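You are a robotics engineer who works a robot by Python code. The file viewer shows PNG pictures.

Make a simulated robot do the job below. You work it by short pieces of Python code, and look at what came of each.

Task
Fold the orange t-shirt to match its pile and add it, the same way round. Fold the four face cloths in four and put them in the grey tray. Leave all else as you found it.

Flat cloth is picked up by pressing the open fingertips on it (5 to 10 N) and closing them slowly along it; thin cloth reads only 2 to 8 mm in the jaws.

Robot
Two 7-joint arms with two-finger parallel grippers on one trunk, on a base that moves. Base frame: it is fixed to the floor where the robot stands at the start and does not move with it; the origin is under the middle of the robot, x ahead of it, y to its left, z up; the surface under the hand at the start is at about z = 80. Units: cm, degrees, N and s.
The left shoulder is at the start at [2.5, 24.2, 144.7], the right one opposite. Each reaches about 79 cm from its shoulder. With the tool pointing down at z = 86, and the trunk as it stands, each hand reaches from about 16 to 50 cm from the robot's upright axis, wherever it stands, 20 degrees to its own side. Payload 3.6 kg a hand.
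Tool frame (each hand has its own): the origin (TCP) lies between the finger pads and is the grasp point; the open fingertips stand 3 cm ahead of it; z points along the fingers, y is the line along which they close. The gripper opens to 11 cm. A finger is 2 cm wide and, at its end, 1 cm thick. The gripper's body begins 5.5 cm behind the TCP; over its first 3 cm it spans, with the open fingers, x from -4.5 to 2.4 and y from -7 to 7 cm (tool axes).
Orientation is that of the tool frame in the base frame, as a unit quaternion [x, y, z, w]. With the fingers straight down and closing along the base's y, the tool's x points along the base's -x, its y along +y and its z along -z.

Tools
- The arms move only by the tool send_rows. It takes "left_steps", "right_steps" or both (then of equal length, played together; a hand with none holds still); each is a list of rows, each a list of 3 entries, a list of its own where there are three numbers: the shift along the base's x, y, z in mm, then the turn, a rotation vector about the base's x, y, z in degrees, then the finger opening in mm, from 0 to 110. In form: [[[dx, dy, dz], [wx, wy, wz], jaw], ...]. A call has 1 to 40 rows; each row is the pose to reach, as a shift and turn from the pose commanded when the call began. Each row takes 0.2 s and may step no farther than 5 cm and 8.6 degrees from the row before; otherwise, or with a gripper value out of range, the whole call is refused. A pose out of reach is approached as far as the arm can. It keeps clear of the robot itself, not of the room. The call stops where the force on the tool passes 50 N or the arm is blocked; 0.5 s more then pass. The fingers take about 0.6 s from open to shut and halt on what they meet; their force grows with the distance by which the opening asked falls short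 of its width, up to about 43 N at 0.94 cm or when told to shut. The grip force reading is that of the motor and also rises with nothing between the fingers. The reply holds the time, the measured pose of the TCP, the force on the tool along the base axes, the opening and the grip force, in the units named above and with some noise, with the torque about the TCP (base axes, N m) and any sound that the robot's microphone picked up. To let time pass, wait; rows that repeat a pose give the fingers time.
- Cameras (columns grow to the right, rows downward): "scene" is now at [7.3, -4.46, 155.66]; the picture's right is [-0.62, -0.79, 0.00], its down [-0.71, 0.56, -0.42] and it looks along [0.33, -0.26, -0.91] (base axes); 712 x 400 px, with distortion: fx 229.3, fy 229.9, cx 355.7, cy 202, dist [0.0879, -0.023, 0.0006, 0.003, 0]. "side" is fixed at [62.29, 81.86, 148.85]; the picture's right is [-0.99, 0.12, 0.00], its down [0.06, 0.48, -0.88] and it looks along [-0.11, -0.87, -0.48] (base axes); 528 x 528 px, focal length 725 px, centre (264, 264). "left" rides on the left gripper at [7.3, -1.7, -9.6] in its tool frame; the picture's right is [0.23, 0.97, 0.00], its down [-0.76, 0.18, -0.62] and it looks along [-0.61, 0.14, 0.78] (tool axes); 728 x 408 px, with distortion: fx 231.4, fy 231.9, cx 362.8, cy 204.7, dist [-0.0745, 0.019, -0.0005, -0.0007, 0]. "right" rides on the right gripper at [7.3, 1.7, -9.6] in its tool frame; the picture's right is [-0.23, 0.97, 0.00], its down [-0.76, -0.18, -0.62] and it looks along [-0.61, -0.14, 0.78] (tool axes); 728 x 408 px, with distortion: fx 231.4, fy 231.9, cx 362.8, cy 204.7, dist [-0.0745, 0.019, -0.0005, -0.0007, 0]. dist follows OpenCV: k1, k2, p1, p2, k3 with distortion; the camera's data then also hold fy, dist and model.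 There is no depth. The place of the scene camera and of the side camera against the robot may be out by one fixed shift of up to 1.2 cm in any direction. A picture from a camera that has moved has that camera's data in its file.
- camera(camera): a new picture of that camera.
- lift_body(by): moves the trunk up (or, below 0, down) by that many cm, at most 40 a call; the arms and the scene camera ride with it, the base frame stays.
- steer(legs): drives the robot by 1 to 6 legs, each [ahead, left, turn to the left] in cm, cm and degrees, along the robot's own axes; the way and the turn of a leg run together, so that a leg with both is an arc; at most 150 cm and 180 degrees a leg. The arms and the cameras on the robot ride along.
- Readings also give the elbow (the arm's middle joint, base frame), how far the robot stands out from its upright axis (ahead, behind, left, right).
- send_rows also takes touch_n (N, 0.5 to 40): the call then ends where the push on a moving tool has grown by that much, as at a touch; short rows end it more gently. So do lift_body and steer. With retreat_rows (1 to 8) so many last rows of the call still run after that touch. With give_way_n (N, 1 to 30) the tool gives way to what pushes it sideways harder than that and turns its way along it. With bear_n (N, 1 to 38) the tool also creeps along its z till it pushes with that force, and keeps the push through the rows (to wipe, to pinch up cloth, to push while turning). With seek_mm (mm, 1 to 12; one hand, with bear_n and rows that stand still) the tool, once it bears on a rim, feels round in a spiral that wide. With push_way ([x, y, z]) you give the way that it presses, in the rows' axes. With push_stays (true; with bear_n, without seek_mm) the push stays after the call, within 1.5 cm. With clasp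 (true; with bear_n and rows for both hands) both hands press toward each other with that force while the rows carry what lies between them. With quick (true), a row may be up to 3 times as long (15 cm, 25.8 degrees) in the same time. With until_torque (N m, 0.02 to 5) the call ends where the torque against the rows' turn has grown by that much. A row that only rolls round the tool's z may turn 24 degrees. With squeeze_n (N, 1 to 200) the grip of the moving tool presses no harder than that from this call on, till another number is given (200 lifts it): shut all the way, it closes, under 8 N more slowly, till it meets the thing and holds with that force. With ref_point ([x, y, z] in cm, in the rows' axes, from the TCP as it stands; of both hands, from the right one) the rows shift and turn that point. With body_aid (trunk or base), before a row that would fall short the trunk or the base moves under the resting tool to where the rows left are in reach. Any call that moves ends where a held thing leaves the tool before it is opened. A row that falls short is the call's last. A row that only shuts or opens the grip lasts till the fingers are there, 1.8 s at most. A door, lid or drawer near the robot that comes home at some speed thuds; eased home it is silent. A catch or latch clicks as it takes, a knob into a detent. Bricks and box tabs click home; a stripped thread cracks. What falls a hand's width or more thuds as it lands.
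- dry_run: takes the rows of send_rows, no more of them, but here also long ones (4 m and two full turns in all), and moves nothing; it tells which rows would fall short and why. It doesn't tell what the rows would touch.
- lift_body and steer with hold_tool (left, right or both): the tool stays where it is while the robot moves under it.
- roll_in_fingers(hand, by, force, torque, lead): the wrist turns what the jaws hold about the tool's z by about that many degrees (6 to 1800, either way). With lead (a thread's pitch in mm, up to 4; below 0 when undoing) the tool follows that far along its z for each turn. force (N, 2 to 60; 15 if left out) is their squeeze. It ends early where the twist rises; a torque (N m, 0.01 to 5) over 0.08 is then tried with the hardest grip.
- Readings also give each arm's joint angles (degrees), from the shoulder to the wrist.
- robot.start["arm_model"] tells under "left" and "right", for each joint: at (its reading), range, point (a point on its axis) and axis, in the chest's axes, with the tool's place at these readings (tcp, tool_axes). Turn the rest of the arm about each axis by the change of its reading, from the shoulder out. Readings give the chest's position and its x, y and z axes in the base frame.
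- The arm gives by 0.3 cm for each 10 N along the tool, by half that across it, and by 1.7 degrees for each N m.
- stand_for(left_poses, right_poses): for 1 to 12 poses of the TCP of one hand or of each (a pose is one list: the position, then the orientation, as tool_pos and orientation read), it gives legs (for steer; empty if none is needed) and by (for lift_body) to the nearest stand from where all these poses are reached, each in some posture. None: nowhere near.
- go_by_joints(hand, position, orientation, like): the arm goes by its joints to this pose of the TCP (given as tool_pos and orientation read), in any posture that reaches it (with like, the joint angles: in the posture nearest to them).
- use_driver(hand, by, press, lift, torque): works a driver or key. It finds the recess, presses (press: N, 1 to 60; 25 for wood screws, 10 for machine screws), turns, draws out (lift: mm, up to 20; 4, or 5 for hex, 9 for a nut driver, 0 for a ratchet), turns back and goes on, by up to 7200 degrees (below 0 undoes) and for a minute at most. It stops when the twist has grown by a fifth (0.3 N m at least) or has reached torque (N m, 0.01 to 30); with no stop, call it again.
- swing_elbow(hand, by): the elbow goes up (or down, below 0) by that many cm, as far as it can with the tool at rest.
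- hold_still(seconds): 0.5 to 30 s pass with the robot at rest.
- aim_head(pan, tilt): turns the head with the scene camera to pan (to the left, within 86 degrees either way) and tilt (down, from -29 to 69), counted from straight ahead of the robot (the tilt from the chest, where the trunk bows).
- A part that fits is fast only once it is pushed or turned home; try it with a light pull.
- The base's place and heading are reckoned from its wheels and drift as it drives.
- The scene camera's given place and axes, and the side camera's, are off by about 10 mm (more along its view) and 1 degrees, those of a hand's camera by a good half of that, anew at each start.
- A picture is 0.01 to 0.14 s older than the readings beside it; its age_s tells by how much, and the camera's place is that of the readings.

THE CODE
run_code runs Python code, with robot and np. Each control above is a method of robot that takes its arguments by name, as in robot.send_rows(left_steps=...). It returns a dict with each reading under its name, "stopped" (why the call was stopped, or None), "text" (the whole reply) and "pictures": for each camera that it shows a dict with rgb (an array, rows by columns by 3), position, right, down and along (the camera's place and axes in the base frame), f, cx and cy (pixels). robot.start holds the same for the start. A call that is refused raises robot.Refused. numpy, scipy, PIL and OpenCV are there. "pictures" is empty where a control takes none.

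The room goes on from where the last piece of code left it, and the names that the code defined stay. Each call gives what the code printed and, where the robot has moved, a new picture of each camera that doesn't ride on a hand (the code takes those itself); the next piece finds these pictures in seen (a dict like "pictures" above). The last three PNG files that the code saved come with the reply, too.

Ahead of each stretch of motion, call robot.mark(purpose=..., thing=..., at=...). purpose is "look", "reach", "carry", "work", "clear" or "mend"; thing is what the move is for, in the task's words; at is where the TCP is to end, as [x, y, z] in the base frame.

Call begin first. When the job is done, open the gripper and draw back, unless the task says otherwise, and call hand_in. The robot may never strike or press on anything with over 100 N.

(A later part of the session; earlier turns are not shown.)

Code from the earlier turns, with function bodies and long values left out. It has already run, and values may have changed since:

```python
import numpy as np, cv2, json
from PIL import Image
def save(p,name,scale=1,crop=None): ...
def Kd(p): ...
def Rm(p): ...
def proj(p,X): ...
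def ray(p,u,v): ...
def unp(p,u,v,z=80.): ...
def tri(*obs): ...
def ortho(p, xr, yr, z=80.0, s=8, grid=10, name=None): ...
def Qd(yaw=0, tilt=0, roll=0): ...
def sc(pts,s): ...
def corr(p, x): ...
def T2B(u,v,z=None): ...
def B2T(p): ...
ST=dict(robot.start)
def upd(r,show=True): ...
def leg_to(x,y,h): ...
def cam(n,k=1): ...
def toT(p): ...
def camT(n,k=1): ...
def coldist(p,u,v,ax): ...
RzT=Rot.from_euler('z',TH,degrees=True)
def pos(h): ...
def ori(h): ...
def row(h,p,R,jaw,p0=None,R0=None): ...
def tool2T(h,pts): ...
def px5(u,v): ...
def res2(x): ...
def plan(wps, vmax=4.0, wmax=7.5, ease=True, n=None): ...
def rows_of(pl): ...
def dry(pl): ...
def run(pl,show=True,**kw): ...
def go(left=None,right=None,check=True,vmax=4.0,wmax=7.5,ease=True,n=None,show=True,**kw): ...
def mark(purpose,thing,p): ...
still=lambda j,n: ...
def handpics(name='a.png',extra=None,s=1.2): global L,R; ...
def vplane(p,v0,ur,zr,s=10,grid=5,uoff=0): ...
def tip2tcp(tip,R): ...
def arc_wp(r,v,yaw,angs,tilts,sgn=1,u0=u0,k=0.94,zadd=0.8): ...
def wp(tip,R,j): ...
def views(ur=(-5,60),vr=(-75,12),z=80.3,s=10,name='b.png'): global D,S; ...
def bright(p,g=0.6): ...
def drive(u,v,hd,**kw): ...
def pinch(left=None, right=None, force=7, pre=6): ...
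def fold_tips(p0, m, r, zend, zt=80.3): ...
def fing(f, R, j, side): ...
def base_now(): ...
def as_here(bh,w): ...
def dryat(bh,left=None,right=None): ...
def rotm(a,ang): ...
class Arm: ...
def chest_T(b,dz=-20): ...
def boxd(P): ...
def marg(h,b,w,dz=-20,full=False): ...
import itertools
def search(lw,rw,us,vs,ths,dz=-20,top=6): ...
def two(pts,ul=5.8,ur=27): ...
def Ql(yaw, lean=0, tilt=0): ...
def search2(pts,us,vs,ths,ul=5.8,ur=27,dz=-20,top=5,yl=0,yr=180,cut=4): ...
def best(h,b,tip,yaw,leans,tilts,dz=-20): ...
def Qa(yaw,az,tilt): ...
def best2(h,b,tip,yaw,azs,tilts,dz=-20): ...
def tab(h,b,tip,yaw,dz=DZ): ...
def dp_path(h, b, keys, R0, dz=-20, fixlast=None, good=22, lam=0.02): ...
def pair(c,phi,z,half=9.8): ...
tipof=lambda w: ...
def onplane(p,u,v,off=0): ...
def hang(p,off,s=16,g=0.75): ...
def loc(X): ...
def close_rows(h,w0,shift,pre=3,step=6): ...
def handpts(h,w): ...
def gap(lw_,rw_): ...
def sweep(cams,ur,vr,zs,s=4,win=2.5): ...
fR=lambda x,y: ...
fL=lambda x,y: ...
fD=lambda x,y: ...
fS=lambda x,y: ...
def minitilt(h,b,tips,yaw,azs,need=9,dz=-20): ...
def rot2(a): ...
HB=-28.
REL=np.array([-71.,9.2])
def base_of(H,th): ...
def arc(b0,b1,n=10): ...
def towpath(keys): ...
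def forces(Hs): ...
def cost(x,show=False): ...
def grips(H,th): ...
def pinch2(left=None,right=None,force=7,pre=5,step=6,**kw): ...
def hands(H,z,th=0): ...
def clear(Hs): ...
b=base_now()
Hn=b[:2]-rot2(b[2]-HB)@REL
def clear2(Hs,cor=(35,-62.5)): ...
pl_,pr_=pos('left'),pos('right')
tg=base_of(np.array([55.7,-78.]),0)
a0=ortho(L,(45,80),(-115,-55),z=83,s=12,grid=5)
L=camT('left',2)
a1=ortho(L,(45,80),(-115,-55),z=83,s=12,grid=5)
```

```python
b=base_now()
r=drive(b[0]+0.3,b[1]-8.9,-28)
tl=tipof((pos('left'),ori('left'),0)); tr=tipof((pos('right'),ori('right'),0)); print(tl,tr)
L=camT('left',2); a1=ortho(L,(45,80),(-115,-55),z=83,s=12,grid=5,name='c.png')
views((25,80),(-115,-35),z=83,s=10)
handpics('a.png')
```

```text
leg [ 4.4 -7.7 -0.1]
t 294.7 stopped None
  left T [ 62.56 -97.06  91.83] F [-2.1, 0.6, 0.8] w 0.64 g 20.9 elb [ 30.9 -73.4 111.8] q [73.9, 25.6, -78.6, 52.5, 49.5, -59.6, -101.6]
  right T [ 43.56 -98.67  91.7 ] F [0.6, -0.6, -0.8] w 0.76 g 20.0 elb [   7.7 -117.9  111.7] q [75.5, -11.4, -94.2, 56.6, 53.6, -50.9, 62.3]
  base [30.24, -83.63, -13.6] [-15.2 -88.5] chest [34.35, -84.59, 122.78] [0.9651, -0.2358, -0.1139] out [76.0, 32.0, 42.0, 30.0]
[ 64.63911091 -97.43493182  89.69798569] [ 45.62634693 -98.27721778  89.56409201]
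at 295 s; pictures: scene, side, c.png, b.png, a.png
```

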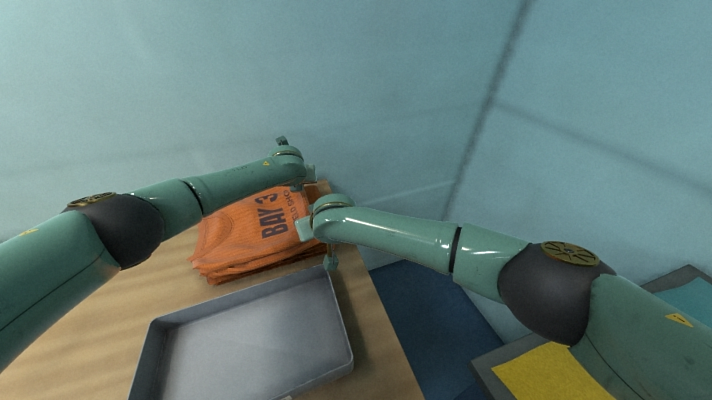

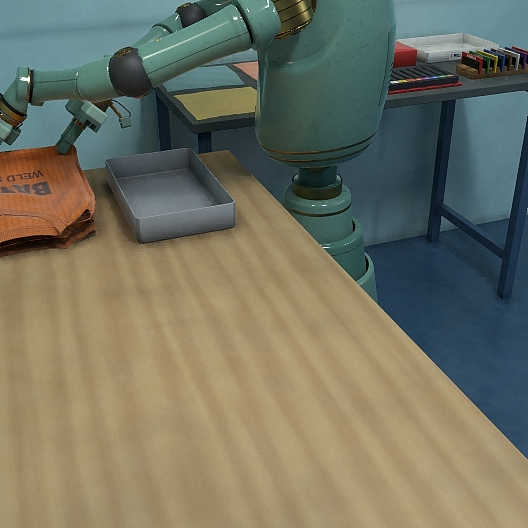

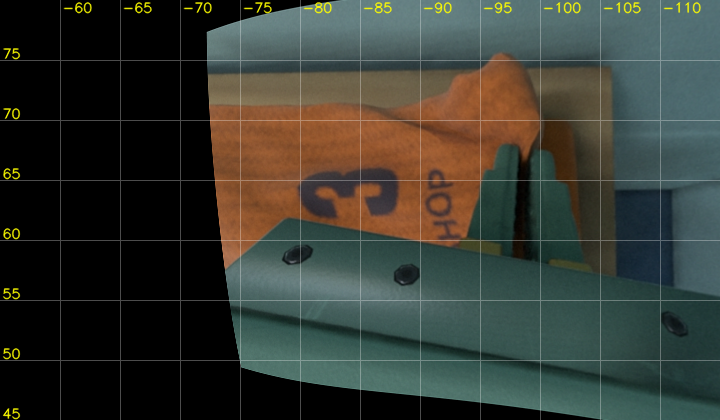

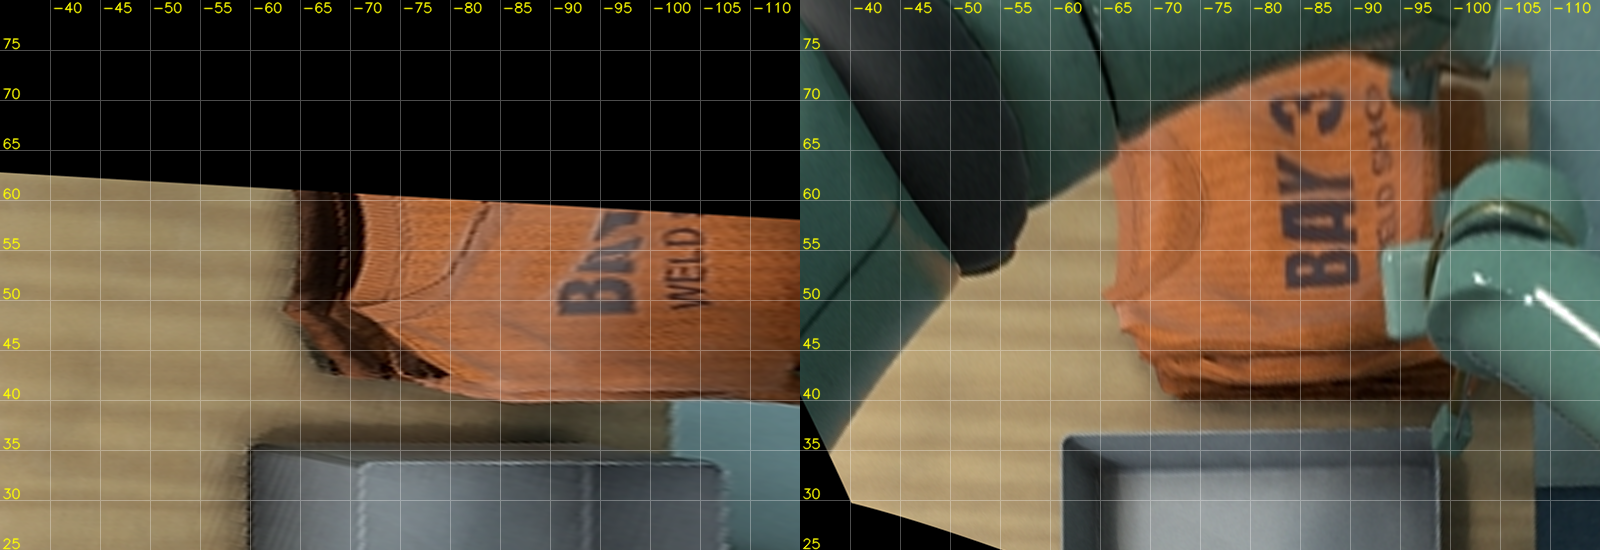

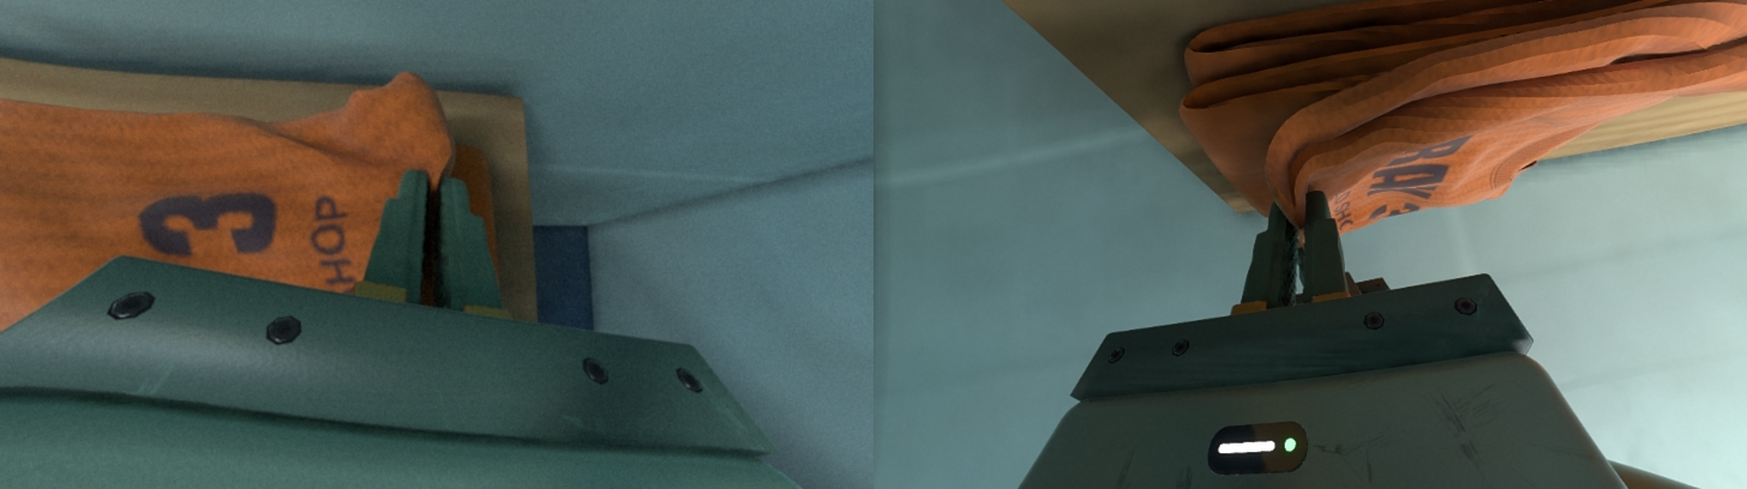

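```python
Rl,Rr=ori('left'),ori('right')
lw=[wp(tl+[0,-1.2,-2.3],Rl,0),wp([tl[0],tl[1]-2.1,85.3],Rl,0)]; rw=[wp(tr+[0,-1.2,-2.1],Rr,0),wp([tr[0],tr[1]-2.0,85.6],Rr,0)]
r=go(left=lw,right=rw,vmax=1.6)
mark('clear','orange t-shirt',[55,-100,98])
pl_,pr_=pos('left'),pos('right')
r=go(left=[(pl_+[0,-0.9,0.3],Rl,30)],right=[(pr_+[0,-0.9,0.3],Rr,30)],n=3,ease=False,show=False)
lw=[(pl_+[-1,-2.0,4],Rl,36),(pl_+[-7,-1,12],Rl,36)]; rw=[(pr_+[-1,-2.0,4],Rr,36),(pr_+[-9,-1,11],Rr,36)]
r=go(left=lw,right=rw,vmax=3.5)
L=camT('left',2); R=camT('right',2); D=camT('side',3); S=camT('scene',3)
a1=ortho(L,(35,80),(-115,-55),z=84.5,s=12,grid=5); a2=ortho(S,(35,80),(-115,-55),z=84.5,s=12,grid=5)
Image.fromarray(np.hstack([a1,a2])).save('c.png')
save(D,'b.png',7,crop=(0,140,130,265))
handpics('a.png')
```

```text
t 296.2 stopped None
  left T [ 62.55 -99.02  87.6 ] F [-1.6, 1.4, 6.0] w 0.67 g 21.6 elb [ 29.3 -77.9 110.3] q [72.0, 16.3, -79.9, 36.6, 45.9, -49.9, -105.2]
  right T [  43.46 -100.56   87.87] F [0.0, -1.2, 3.1] w 0.76 g 20.1 elb [   6.9 -117.8  109.8] q [71.8, -10.7, -95.4, 51.8, 50.4, -44.2, 58.5]
  base [30.23, -83.6, -13.6] [-15.2 -88.5] chest [34.25, -84.5, 122.81] [0.9653, -0.2357, -0.1128] out [77.0, 32.0, 37.0, 30.0]
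   {"left joints allow a turn about the tool's z of": [70.0, -330.0], "right joints allow a turn about the tool's z of": [140.0, -160.0]}
t 299.3 stopped None
  left T [ 55.62 -99.88  99.62] F [-1.0, 0.7, 1.1] w 3.47 g 0.0 elb [ 31.7 -70.7 113.7] q [76.8, 30.9, -75.3, 78.7, 56.4, -85.9, -85.1]
  right T [  34.49 -101.62   98.9 ] F [-0.6, -1.3, -0.4] w 3.59 g 0.1 elb [   4.9 -127.7  114.3] q [81.3, 7.2, -91.8, 96.0, 56.9, -73.1, 81.9]
  base [30.23, -83.6, -13.6] [-15.2 -88.5] chest [34.32, -84.53, 122.75] [0.9651, -0.2357, -0.1139] out [71.0, 32.0, 45.0, 31.0]
   {"left joints allow a turn about the tool's z of": [100.0, -310.0], "right joints allow a turn about the tool's z of": [130.0, -310.0]}
at 299 s; pictures: scene, side, c.png, b.png, a.png
```

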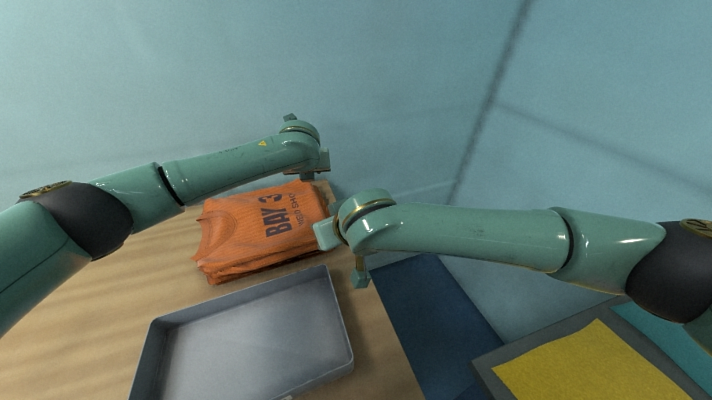

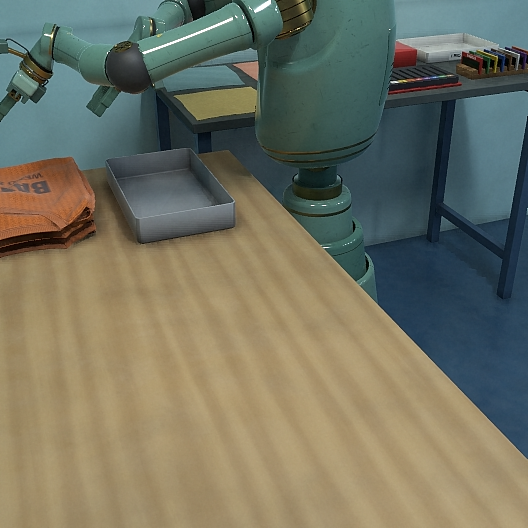

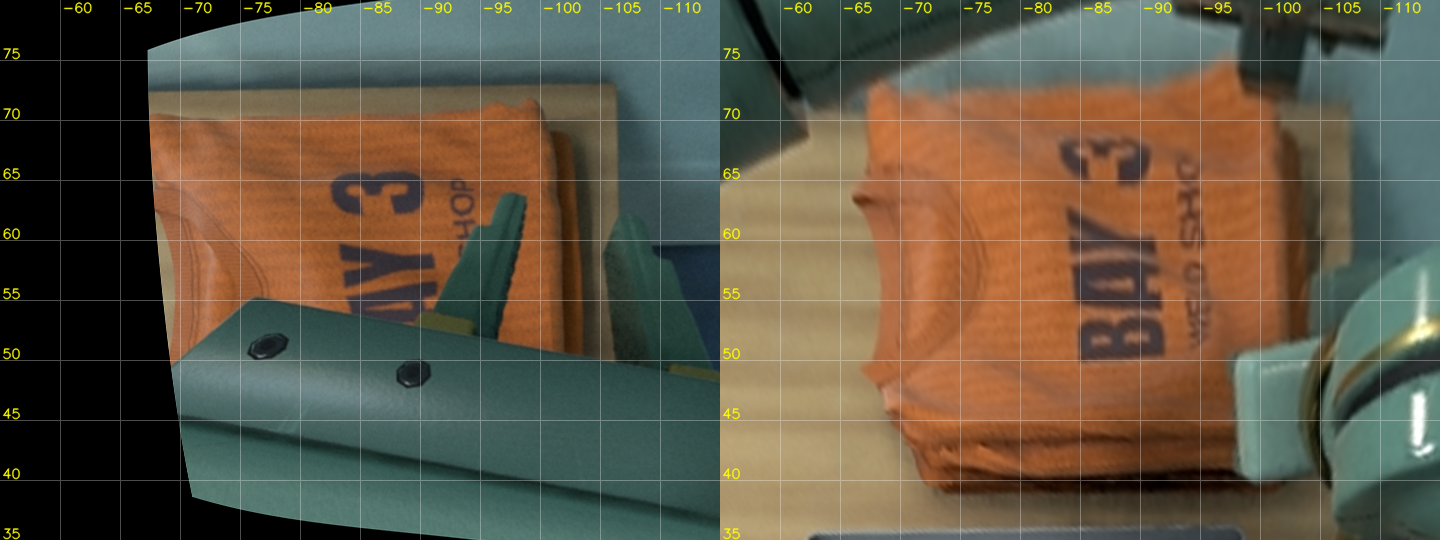

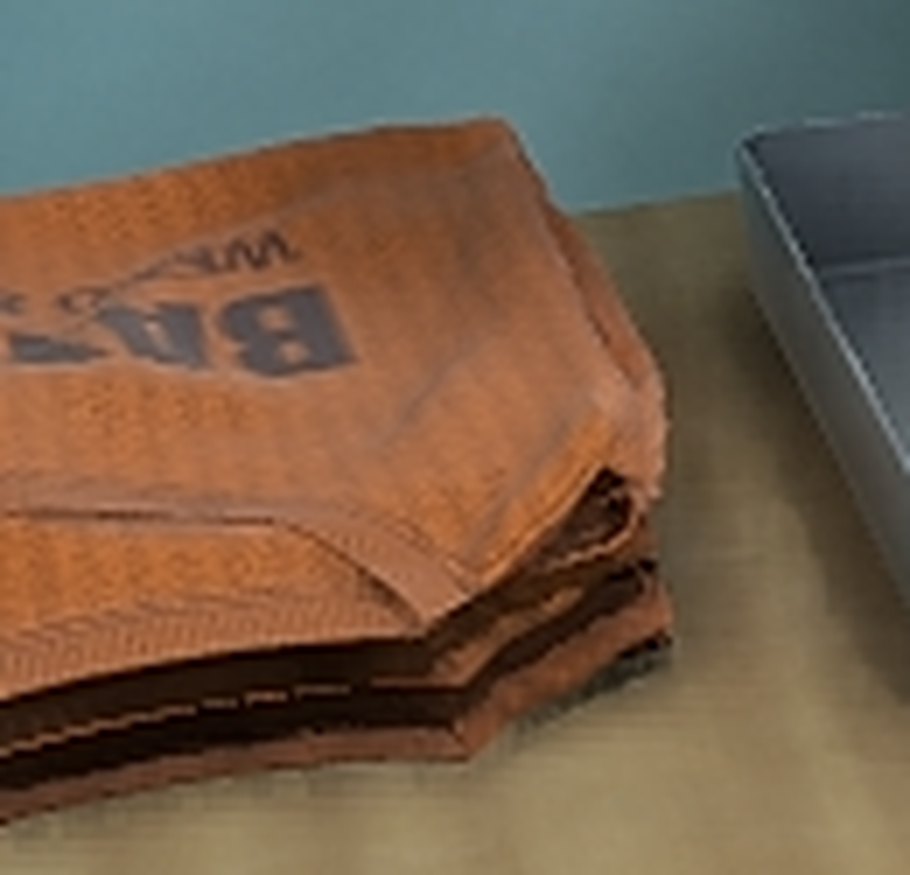

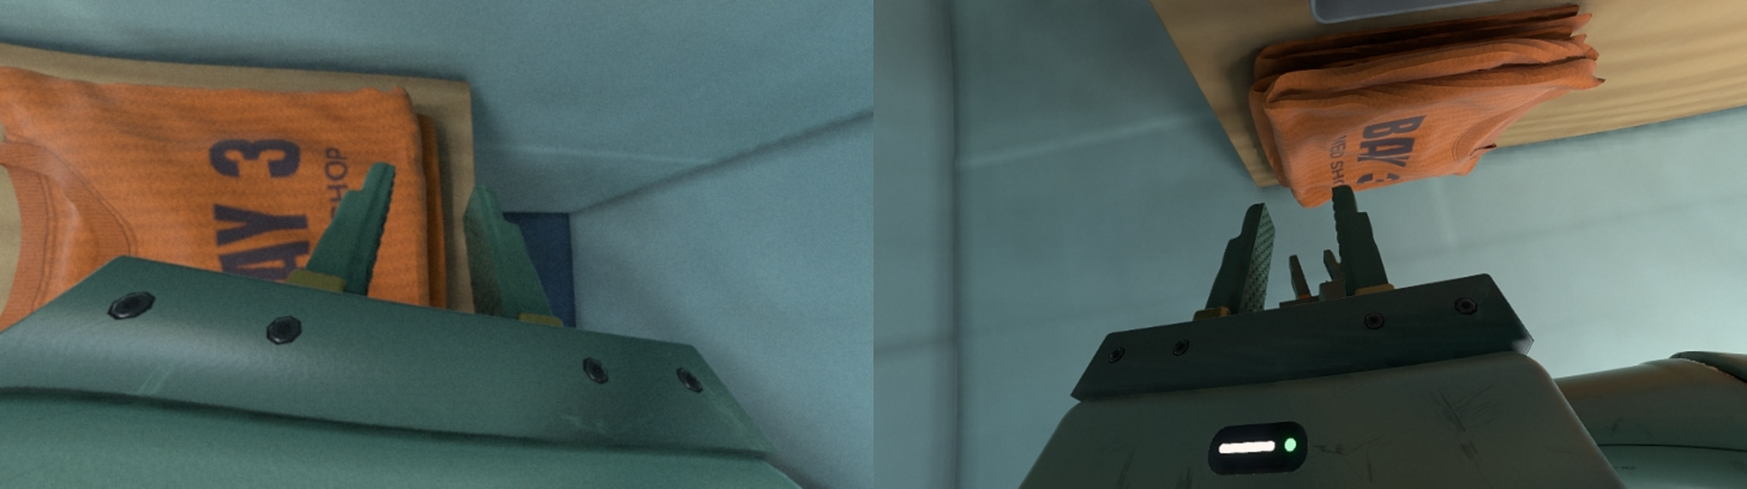

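```python
a=ortho(S,(-40,45),(-190,-50),z=83.5,s=7,grid=5); b_=ortho(S,(-40,45),(-190,-50),z=85.3,s=7,grid=5)
Image.fromarray(np.vstack([a,b_])).save('a.png')
```

```text
at 299 s; pictures: a.png
```

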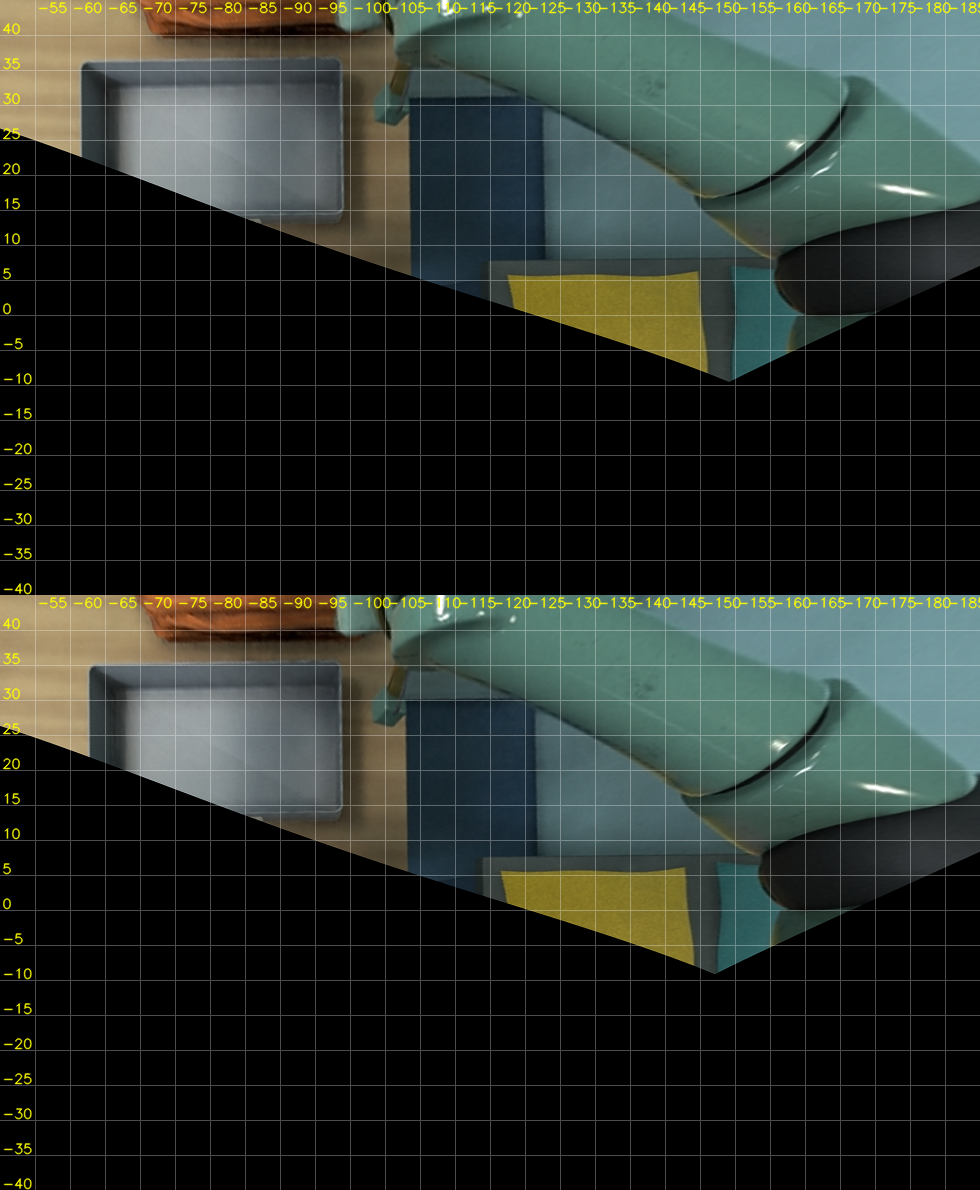

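```python
res=[]
for dz in(-12,-15,-18):
  for bb in itertools.product([-26,-23],[-96,-100],[-90]):
    ms=[]
    for ul,ur in((4,-19),(-25,-48.5)):
        for v,z in((-136,83.6),(-132,96),(-145.5,84.3)):
            ms+=[marg('left',bb,wp([ul,v,z],Qd(180),0),dz),marg('right',bb,wp([ur,v,z],Qd(0),0),dz)]
    print(dz,bb,np.round(ms).astype(int))
```

```text
-12 (-26, -96, -90) [50 17 25 24 30 -4 33 49 38 24 12 31]
-12 (-26, -100, -90) [42 21 17 24 44  9 35 41 34 16 24 45]
-12 (-23, -96, -90) [49 23 24 29 31  3 27 49 33 24  7 31]
-12 (-23, -100, -90) [41 26 16 30 45 15 30 41 33 16 19 45]
-15 (-26, -96, -90) [44 20 21 24 38  4 34 43 38 20 19 39]
-15 (-26, -100, -90) [36 22 13 24 52 15 37 35 30 12 30 53]
-15 (-23, -96, -90) [43 25 20 30 39 10 29 43 33 20 13 39]
-15 (-23, -100, -90) [35 28 12 30 53 21 31 35 33 12 25 53]
-18 (-26, -96, -90) [39 21 18 24 45 10 36 38 35 17 25 46]
-18 (-26, -100, -90) [30 23 10 24 51 17 38 29 27  9 32 50]
-18 (-23, -96, -90) [38 27 17 30 46 16 31 38 33 17 20 46]
-18 (-23, -100, -90) [30 29  9 29 50 23 32 29 32  9 27 50]
at 299 s; pictures: none, as the robot has not moved
```

```python
mark('reach','face cloths',[4,-136,92])
r=upd(robot.lift_body(by=9),False)
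r=drive(-23.5,-99.5,-90)
r=upd(robot.aim_head(pan=0,tilt=52),False)
DZ=-13
def ortho2(p,ur,vr,z=83.6,s=10,grid=5,name=None):
    # plan view for table 2: -v up, +u to the left
    vs=np.arange(vr[0],vr[1],1/s); us=np.arange(ur[1],ur[0],-1/s)
    U,V=np.meshgrid(us,vs)
    uv=proj(p,np.stack([U,V,np.full_like(U,z)],-1)).astype(np.float32)
    im=cv2.remap(np.ascontiguousarray(p['rgb']).astype(np.uint8),uv[...,0],uv[...,1],cv2.INTER_CUBIC)
    if grid:
        ov=im.copy()
        gv=np.arange(np.ceil(vr[0]/grid)*grid,vr[1],grid); gu=np.arange(np.ceil(ur[0]/grid)*grid,ur[1],grid)
        for g in gv: r_=int(round((g-vr[0])*s)); cv2.line(ov,(0,r_),(im.shape[1],r_),(255,255,255),1)
        for g in gu: c=int(round((ur[1]-g)*s)); cv2.line(ov,(c,0),(c,im.shape[0]),(255,255,255),1)
        im=cv2.addWeighted(im,0.72,ov,0.28,0)
        for g in gv: r_=int(round((g-vr[0])*s)); cv2.putText(im,f'{g:g}',(2,r_-2),cv2.FONT_HERSHEY_SIMPLEX,0.42,(0,255,255),1,cv2.LINE_AA)
        for g in gu: c=int(round((ur[1]-g)*s)); cv2.putText(im,f'{g:g}',(c+2,12),cv2.FONT_HERSHEY_SIMPLEX,0.42,(0,255,255),1,cv2.LINE_AA)
    if name: Image.fromarray(im).save(name)
    return im
S=camT('scene',2); L=camT('left',2); R=camT('right',2); D=camT('side',2)
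ims=[ortho2(c,(-65,15),(-188,-112),s=8) for c in(S,L,D)]
Image.fromarray(np.hstack(ims)).save('b.png')
handpics('a.png')
```

```text
leg [  5.4 -13.4 -62. ]
t 304.4 stopped None
  left T [   0.43 -166.82  108.62] F [0.2, 1.4, 1.0] w 3.47 g 0.1 elb [  12.3 -130.   120.7] q [68.7, 25.7, -64.7, 71.2, 50.9, -85.3, -93.4]
  right T [ -11.08 -149.03  107.89] F [-1.3, -0.3, -0.7] w 3.59 g 0.2 elb [ -46.3 -130.   115.2] q [59.5, 3.5, -69.7, 91.4, 51.5, -83.2, 63.4]
  base [25.0, -96.08, -75.2] [-23.4 -99.3] chest [25.6, -97.95, 131.81] [0.2555, -0.9652, -0.0561] out [71.0, 33.0, 43.0, 31.0]
at 306 s; pictures: scene, side, b.png, a.png
```

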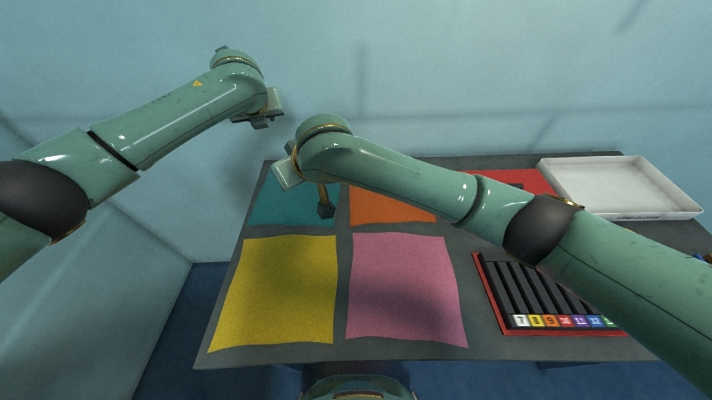

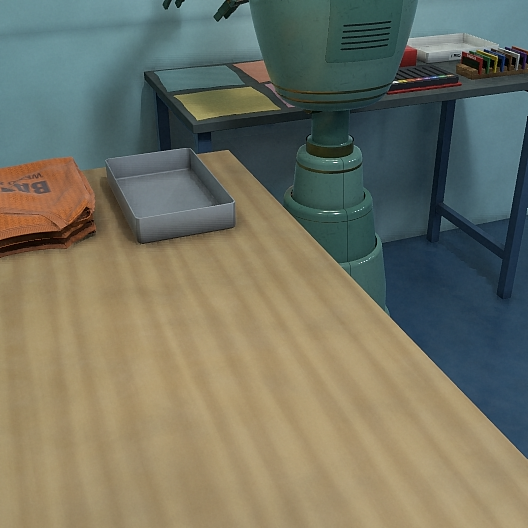

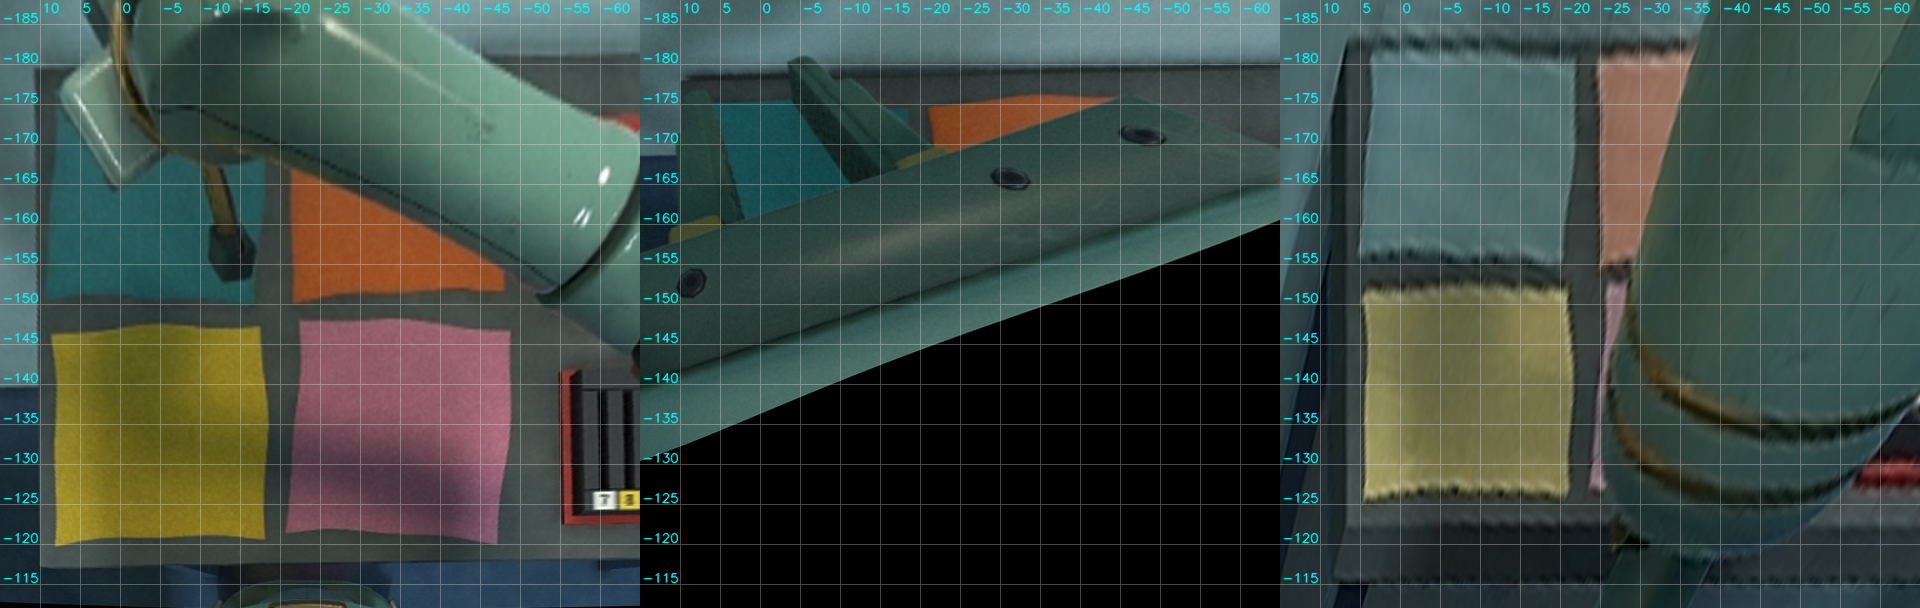

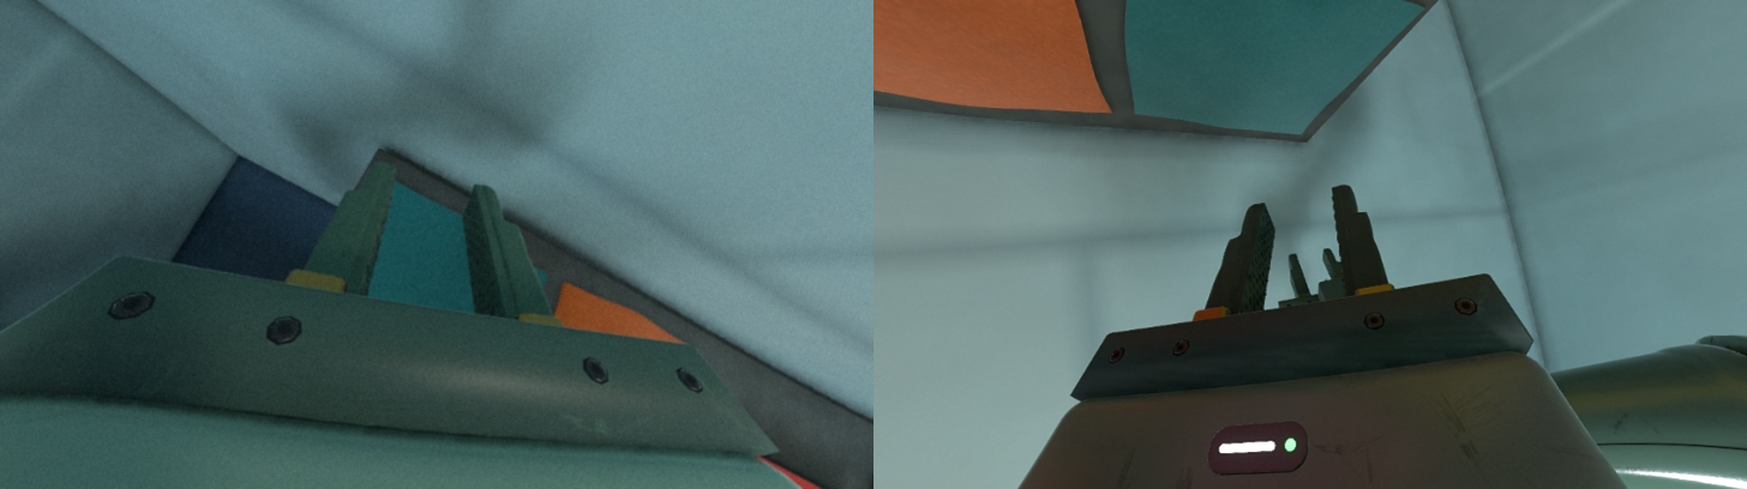

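```python
b=base_now()
def pathgap(lw,rw,**k):
    pl=plan({'left':lw,'right':rw},**k); return round(min(gap(a,c) for a,c in zip(pl['left'],pl['right'])),1)
lw=[wp([5,-150,99],Qa(144,-72,22),38),wp([6.5,-133.8,91],Qd(180),40)]
rw=[wp([-16,-141,98],Qa(-26,-52,22),38),wp([-16.3,-133.9,91],Qd(0),40)]
print(pathgap(lw,rw),[round(marg('right',b,w,DZ)) for w in rw],[round(marg('left',b,w,DZ)) for w in lw])
mark('reach','yellow face cloth',[6.5,-133.8,86.7])
r=go(left=lw,right=rw,vmax=4.2)
def look2(ur,vr,z=83.6,s=14,cams='LR',name='b.png',grid=5):
    global L,R,S
    L=camT('left',2); R=camT('right',2); S=camT('scene',2); d={'L':L,'R':R,'S':S}
    Image.fromarray(np.hstack([ortho2(d[c],ur,vr,z=z,s=s,grid=grid) for c in cams])).save(name)
look2((-25,15),(-153,-113),cams='LRS',s=15)
handpics('a.png')
```

```text
6.0 [33, 24] [38, 26]
t 308.9 stopped None
  left T [   6.56 -133.8    94.  ] F [-0.1, 0.5, 1.1] w 4.07 g 0.1 elb [  26.7 -113.3  117.2] q [34.0, 59.5, -55.8, 117.1, 89.1, -102.2, -8.2]
  right T [ -16.26 -133.85   93.99] F [-0.5, 0.2, 0.3] w 3.89 g 0.0 elb [ -44.8 -129.4  114.6] q [59.7, 1.1, -87.6, 87.7, 91.7, -109.6, 31.3]
  base [25.01, -96.07, -75.2] [-23.4 -99.3] chest [25.66, -97.89, 131.81] [0.2557, -0.9651, -0.056] out [41.0, 33.0, 57.0, 30.0]
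   {"left joints allow a turn about the tool's z of": [160.0, -180.0], "right joints allow a turn about the tool's z of": [140.0, -200.0]}
at 309 s; pictures: scene, side, b.png, a.png
```

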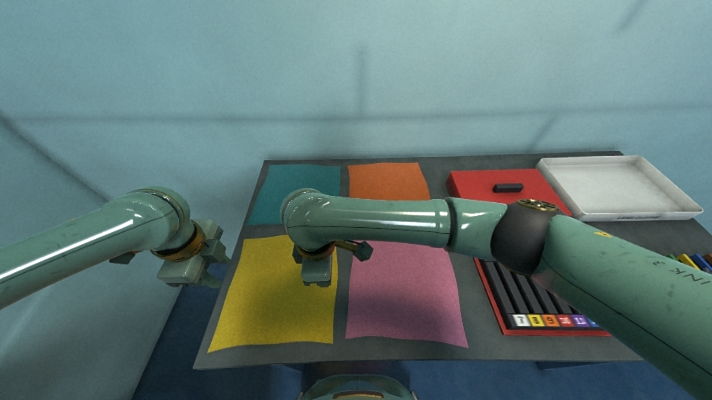

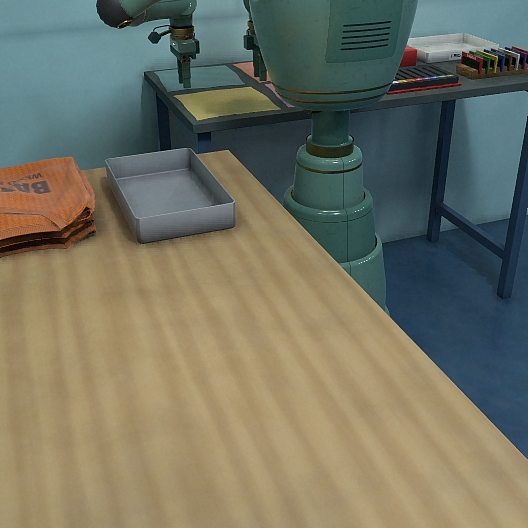

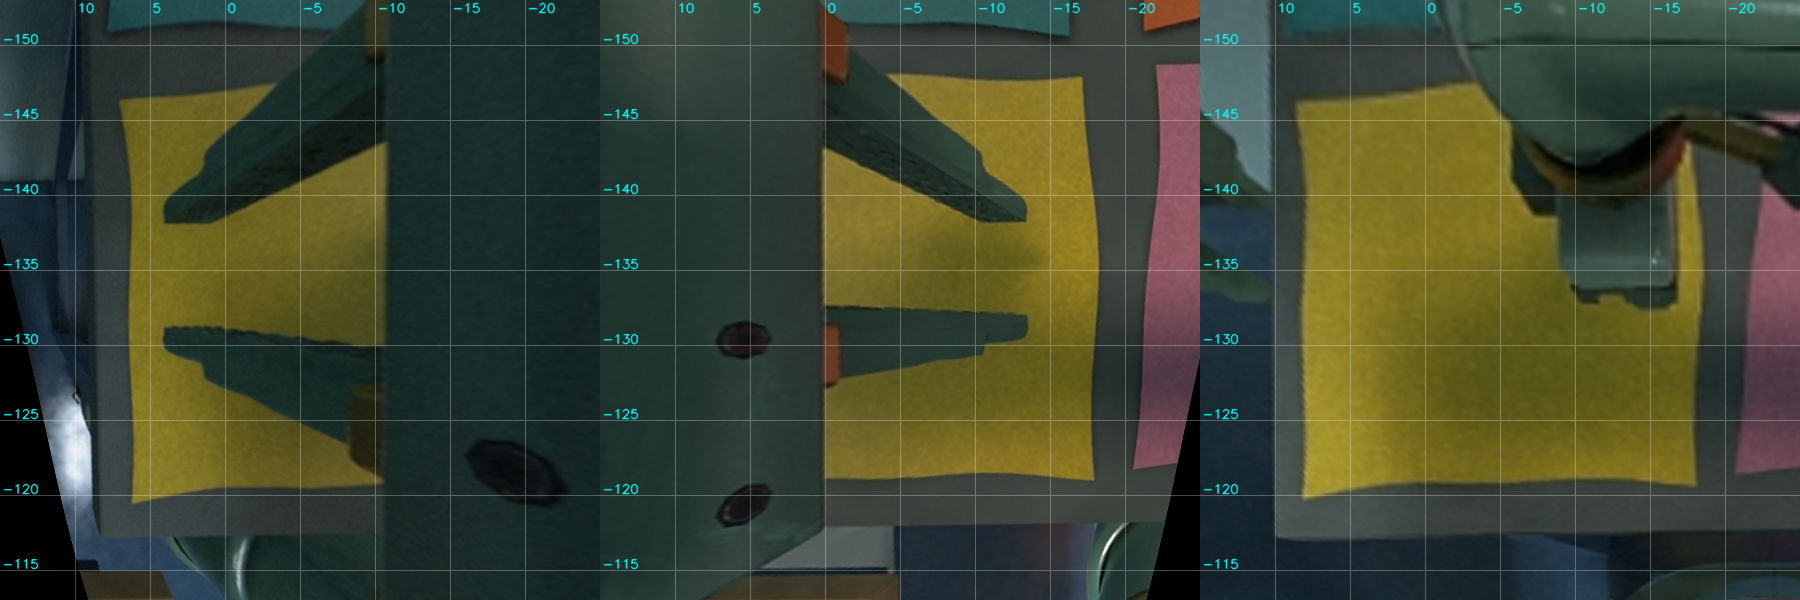

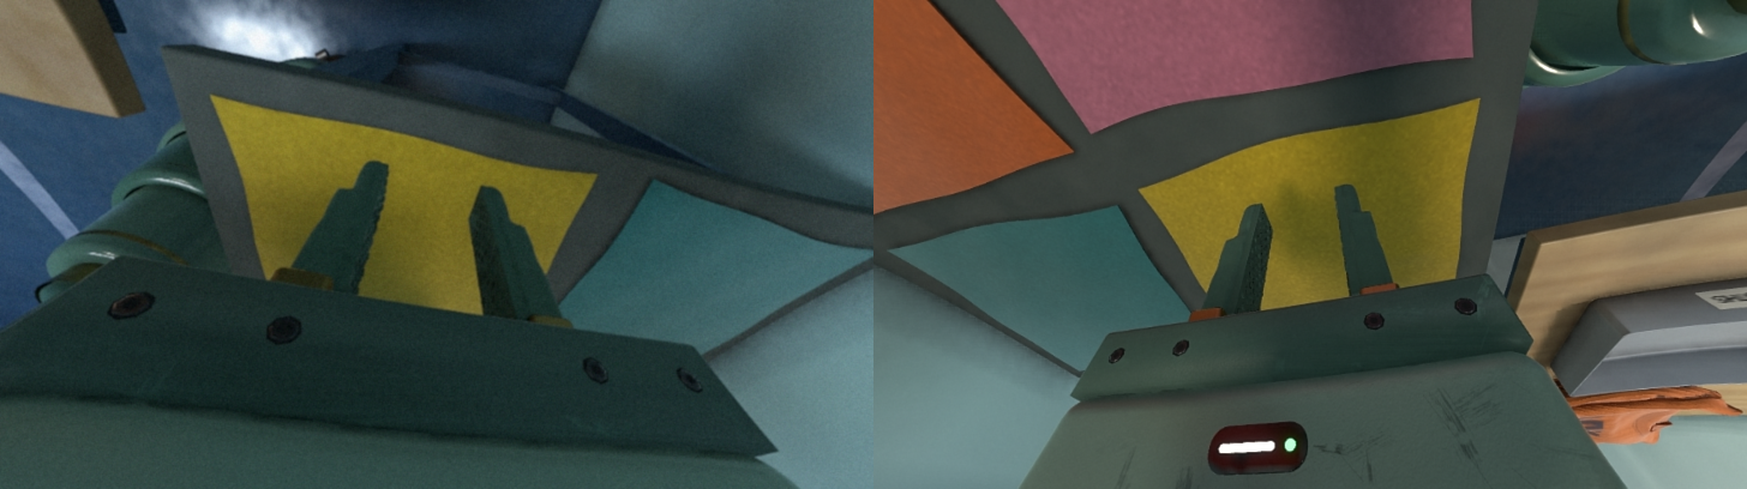

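```python
lw=[wp([5.0,-132.95,85.2],Qd(180),40)]; rw=[wp([-16.8,-134.25,85.3],Qd(0),40)]
r=go(left=lw,right=rw,vmax=3,show=False)
L0=camT('left'); R0=camT('right')
r=pinch2((40,[0,0,0]),(40,[0,0,0]),force=7,pre=6,step=6)
handpics('a.png',extra=[L0,R0])
```

```text
t 319.0 stopped None
  left T [   4.89 -132.93   87.96] F [0.1, 1.4, 7.3] w 0.0 g 0.9 elb [  24.7 -113.2  113.9] q [29.2, 53.6, -58.4, 110.2, 79.1, -95.9, -11.7]
  right T [ -16.79 -134.26   88.15] F [0.3, 0.4, 6.1] w 0.25 g 16.5 elb [ -44.5 -127.5  112. ] q [53.9, 0.4, -88.7, 79.3, 82.3, -101.2, 22.6]
  base [25.01, -96.07, -75.2] [-23.4 -99.3] chest [25.62, -97.82, 131.81] [0.2558, -0.9651, -0.0554] out [41.0, 33.0, 55.0, 30.0]
   {'left_mean force': [0.21, 1.18, 6.7], 'right_mean force': [-0.92, 0.37, 6.72], "left joints allow a turn about the tool's z of": [160.0, -190.0], "right joints allow a turn about the tool's z of": [150.0, -190.0]}
at 319 s; pictures: scene, side, a.png
```

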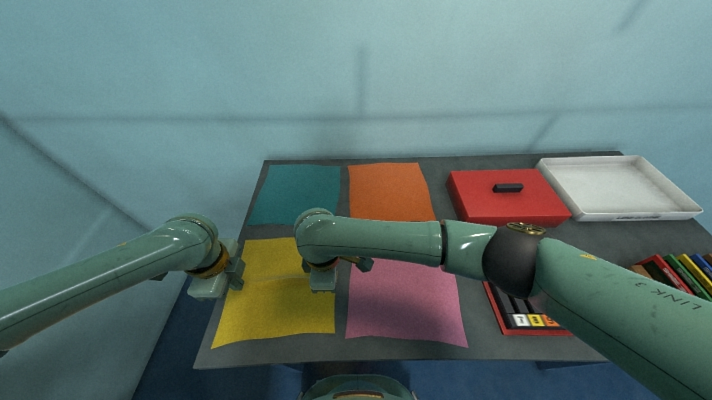

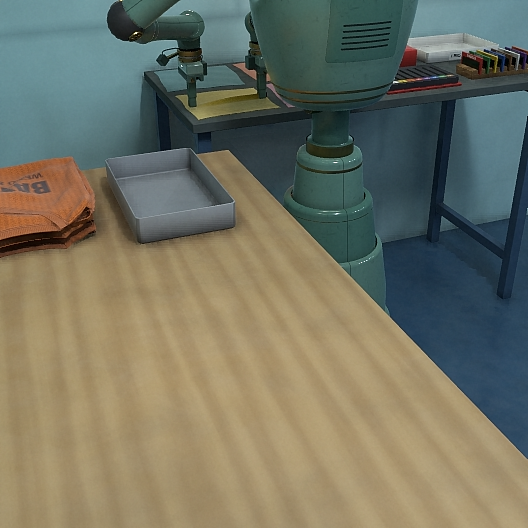

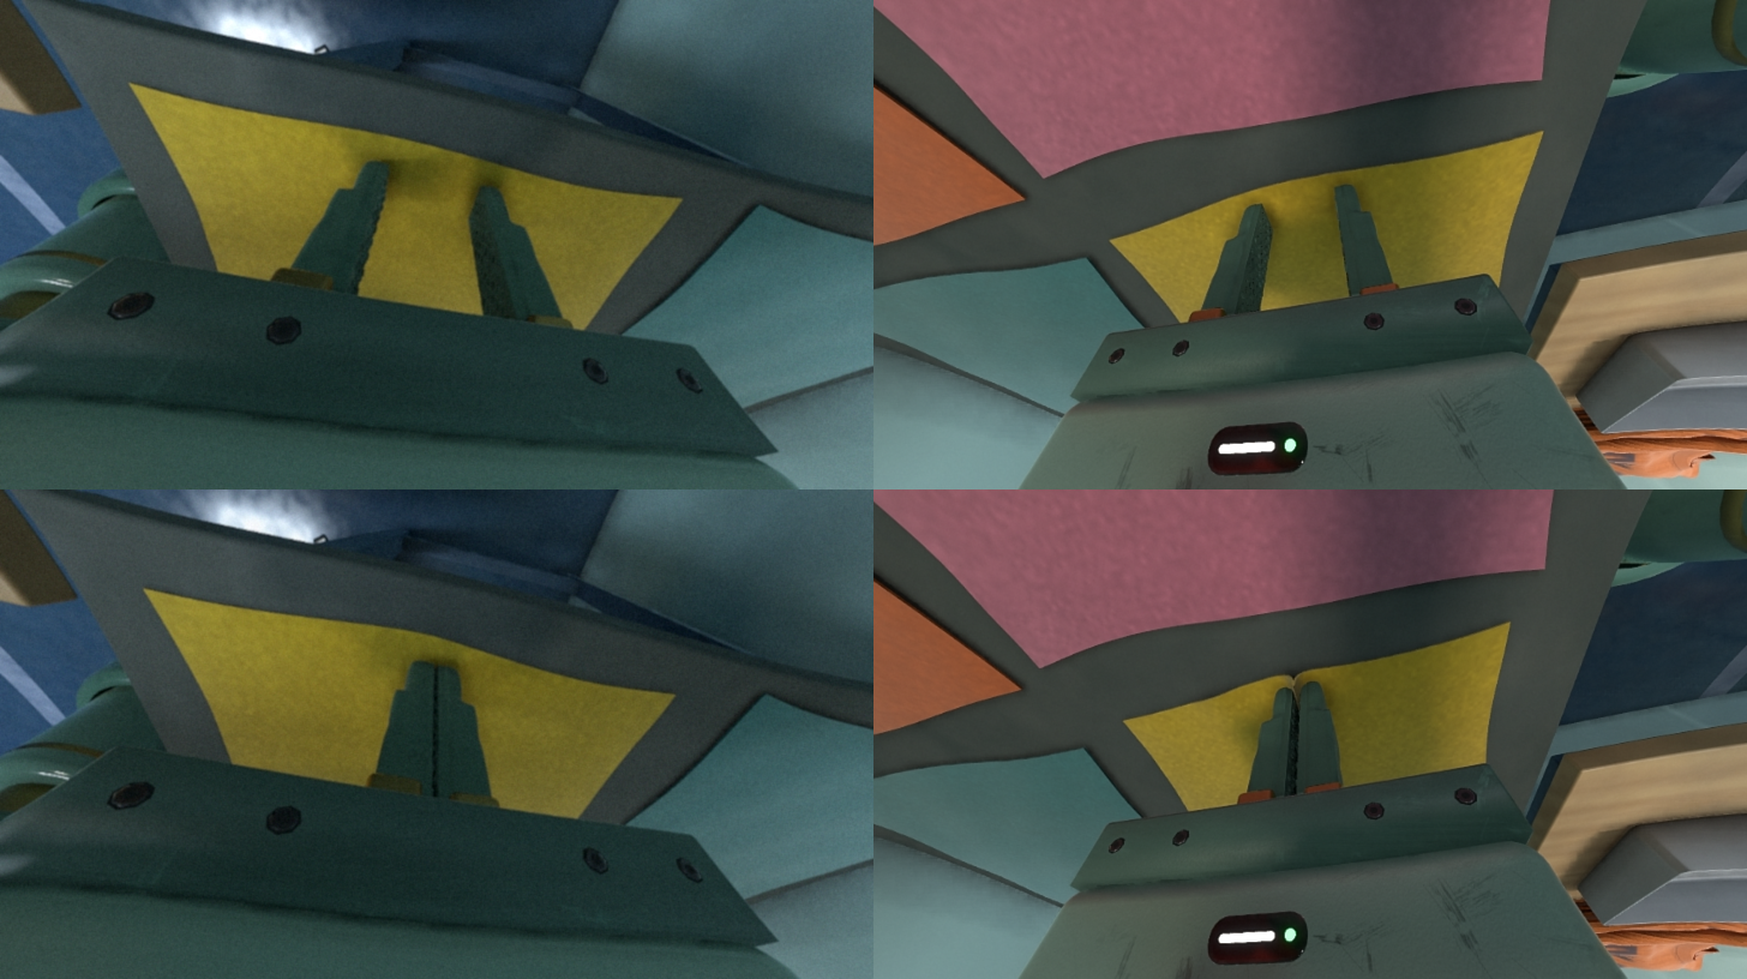

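```python
print([k for k in ST if 'torque' in k])
print('ori err L',np.round(np.degrees((ori('left')*Qd(180).inv()).as_rotvec()),2),'R',np.round(np.degrees((ori('right')*Qd(0).inv()).as_rotvec()),2))
def tq(h):
    k=[k for k in ST if 'torque' in k and k.startswith(h)][0]; return RzT.inv().apply(np.array(ST[k],float))
def ff(h): return RzT.inv().apply(np.array(ST[h+'_wrist_force'],float))
print('pressing closed',tq('left'),tq('right'))
mark('mend','yellow face cloth',[5.3,-132.95,88])
r=go(left=[(np.array([5.0,-132.95,89.2]),Qd(180),10),(np.array([5.3,-132.95,89.0]),Qd(180),44)],n=4,show=False)
print('free',tq('left'),ff('left'))
look2((-25,15),(-153,-113),z=85,cams='LRS',s=15)
```

```text
['left_wrist_torque', 'right_wrist_torque']
ori err L [ 0.33 -0.16 -0.15] R [-0.21  0.14 -0.15]
pressing closed [-0.04921445 -0.11125618  0.02      ] [-0.02735589 -0.10654415  0.01      ]
free [-0.07801018 -0.06256526  0.01      ] [0.17408292 0.67800821 1.        ]
at 320 s; pictures: scene, side, b.png
```

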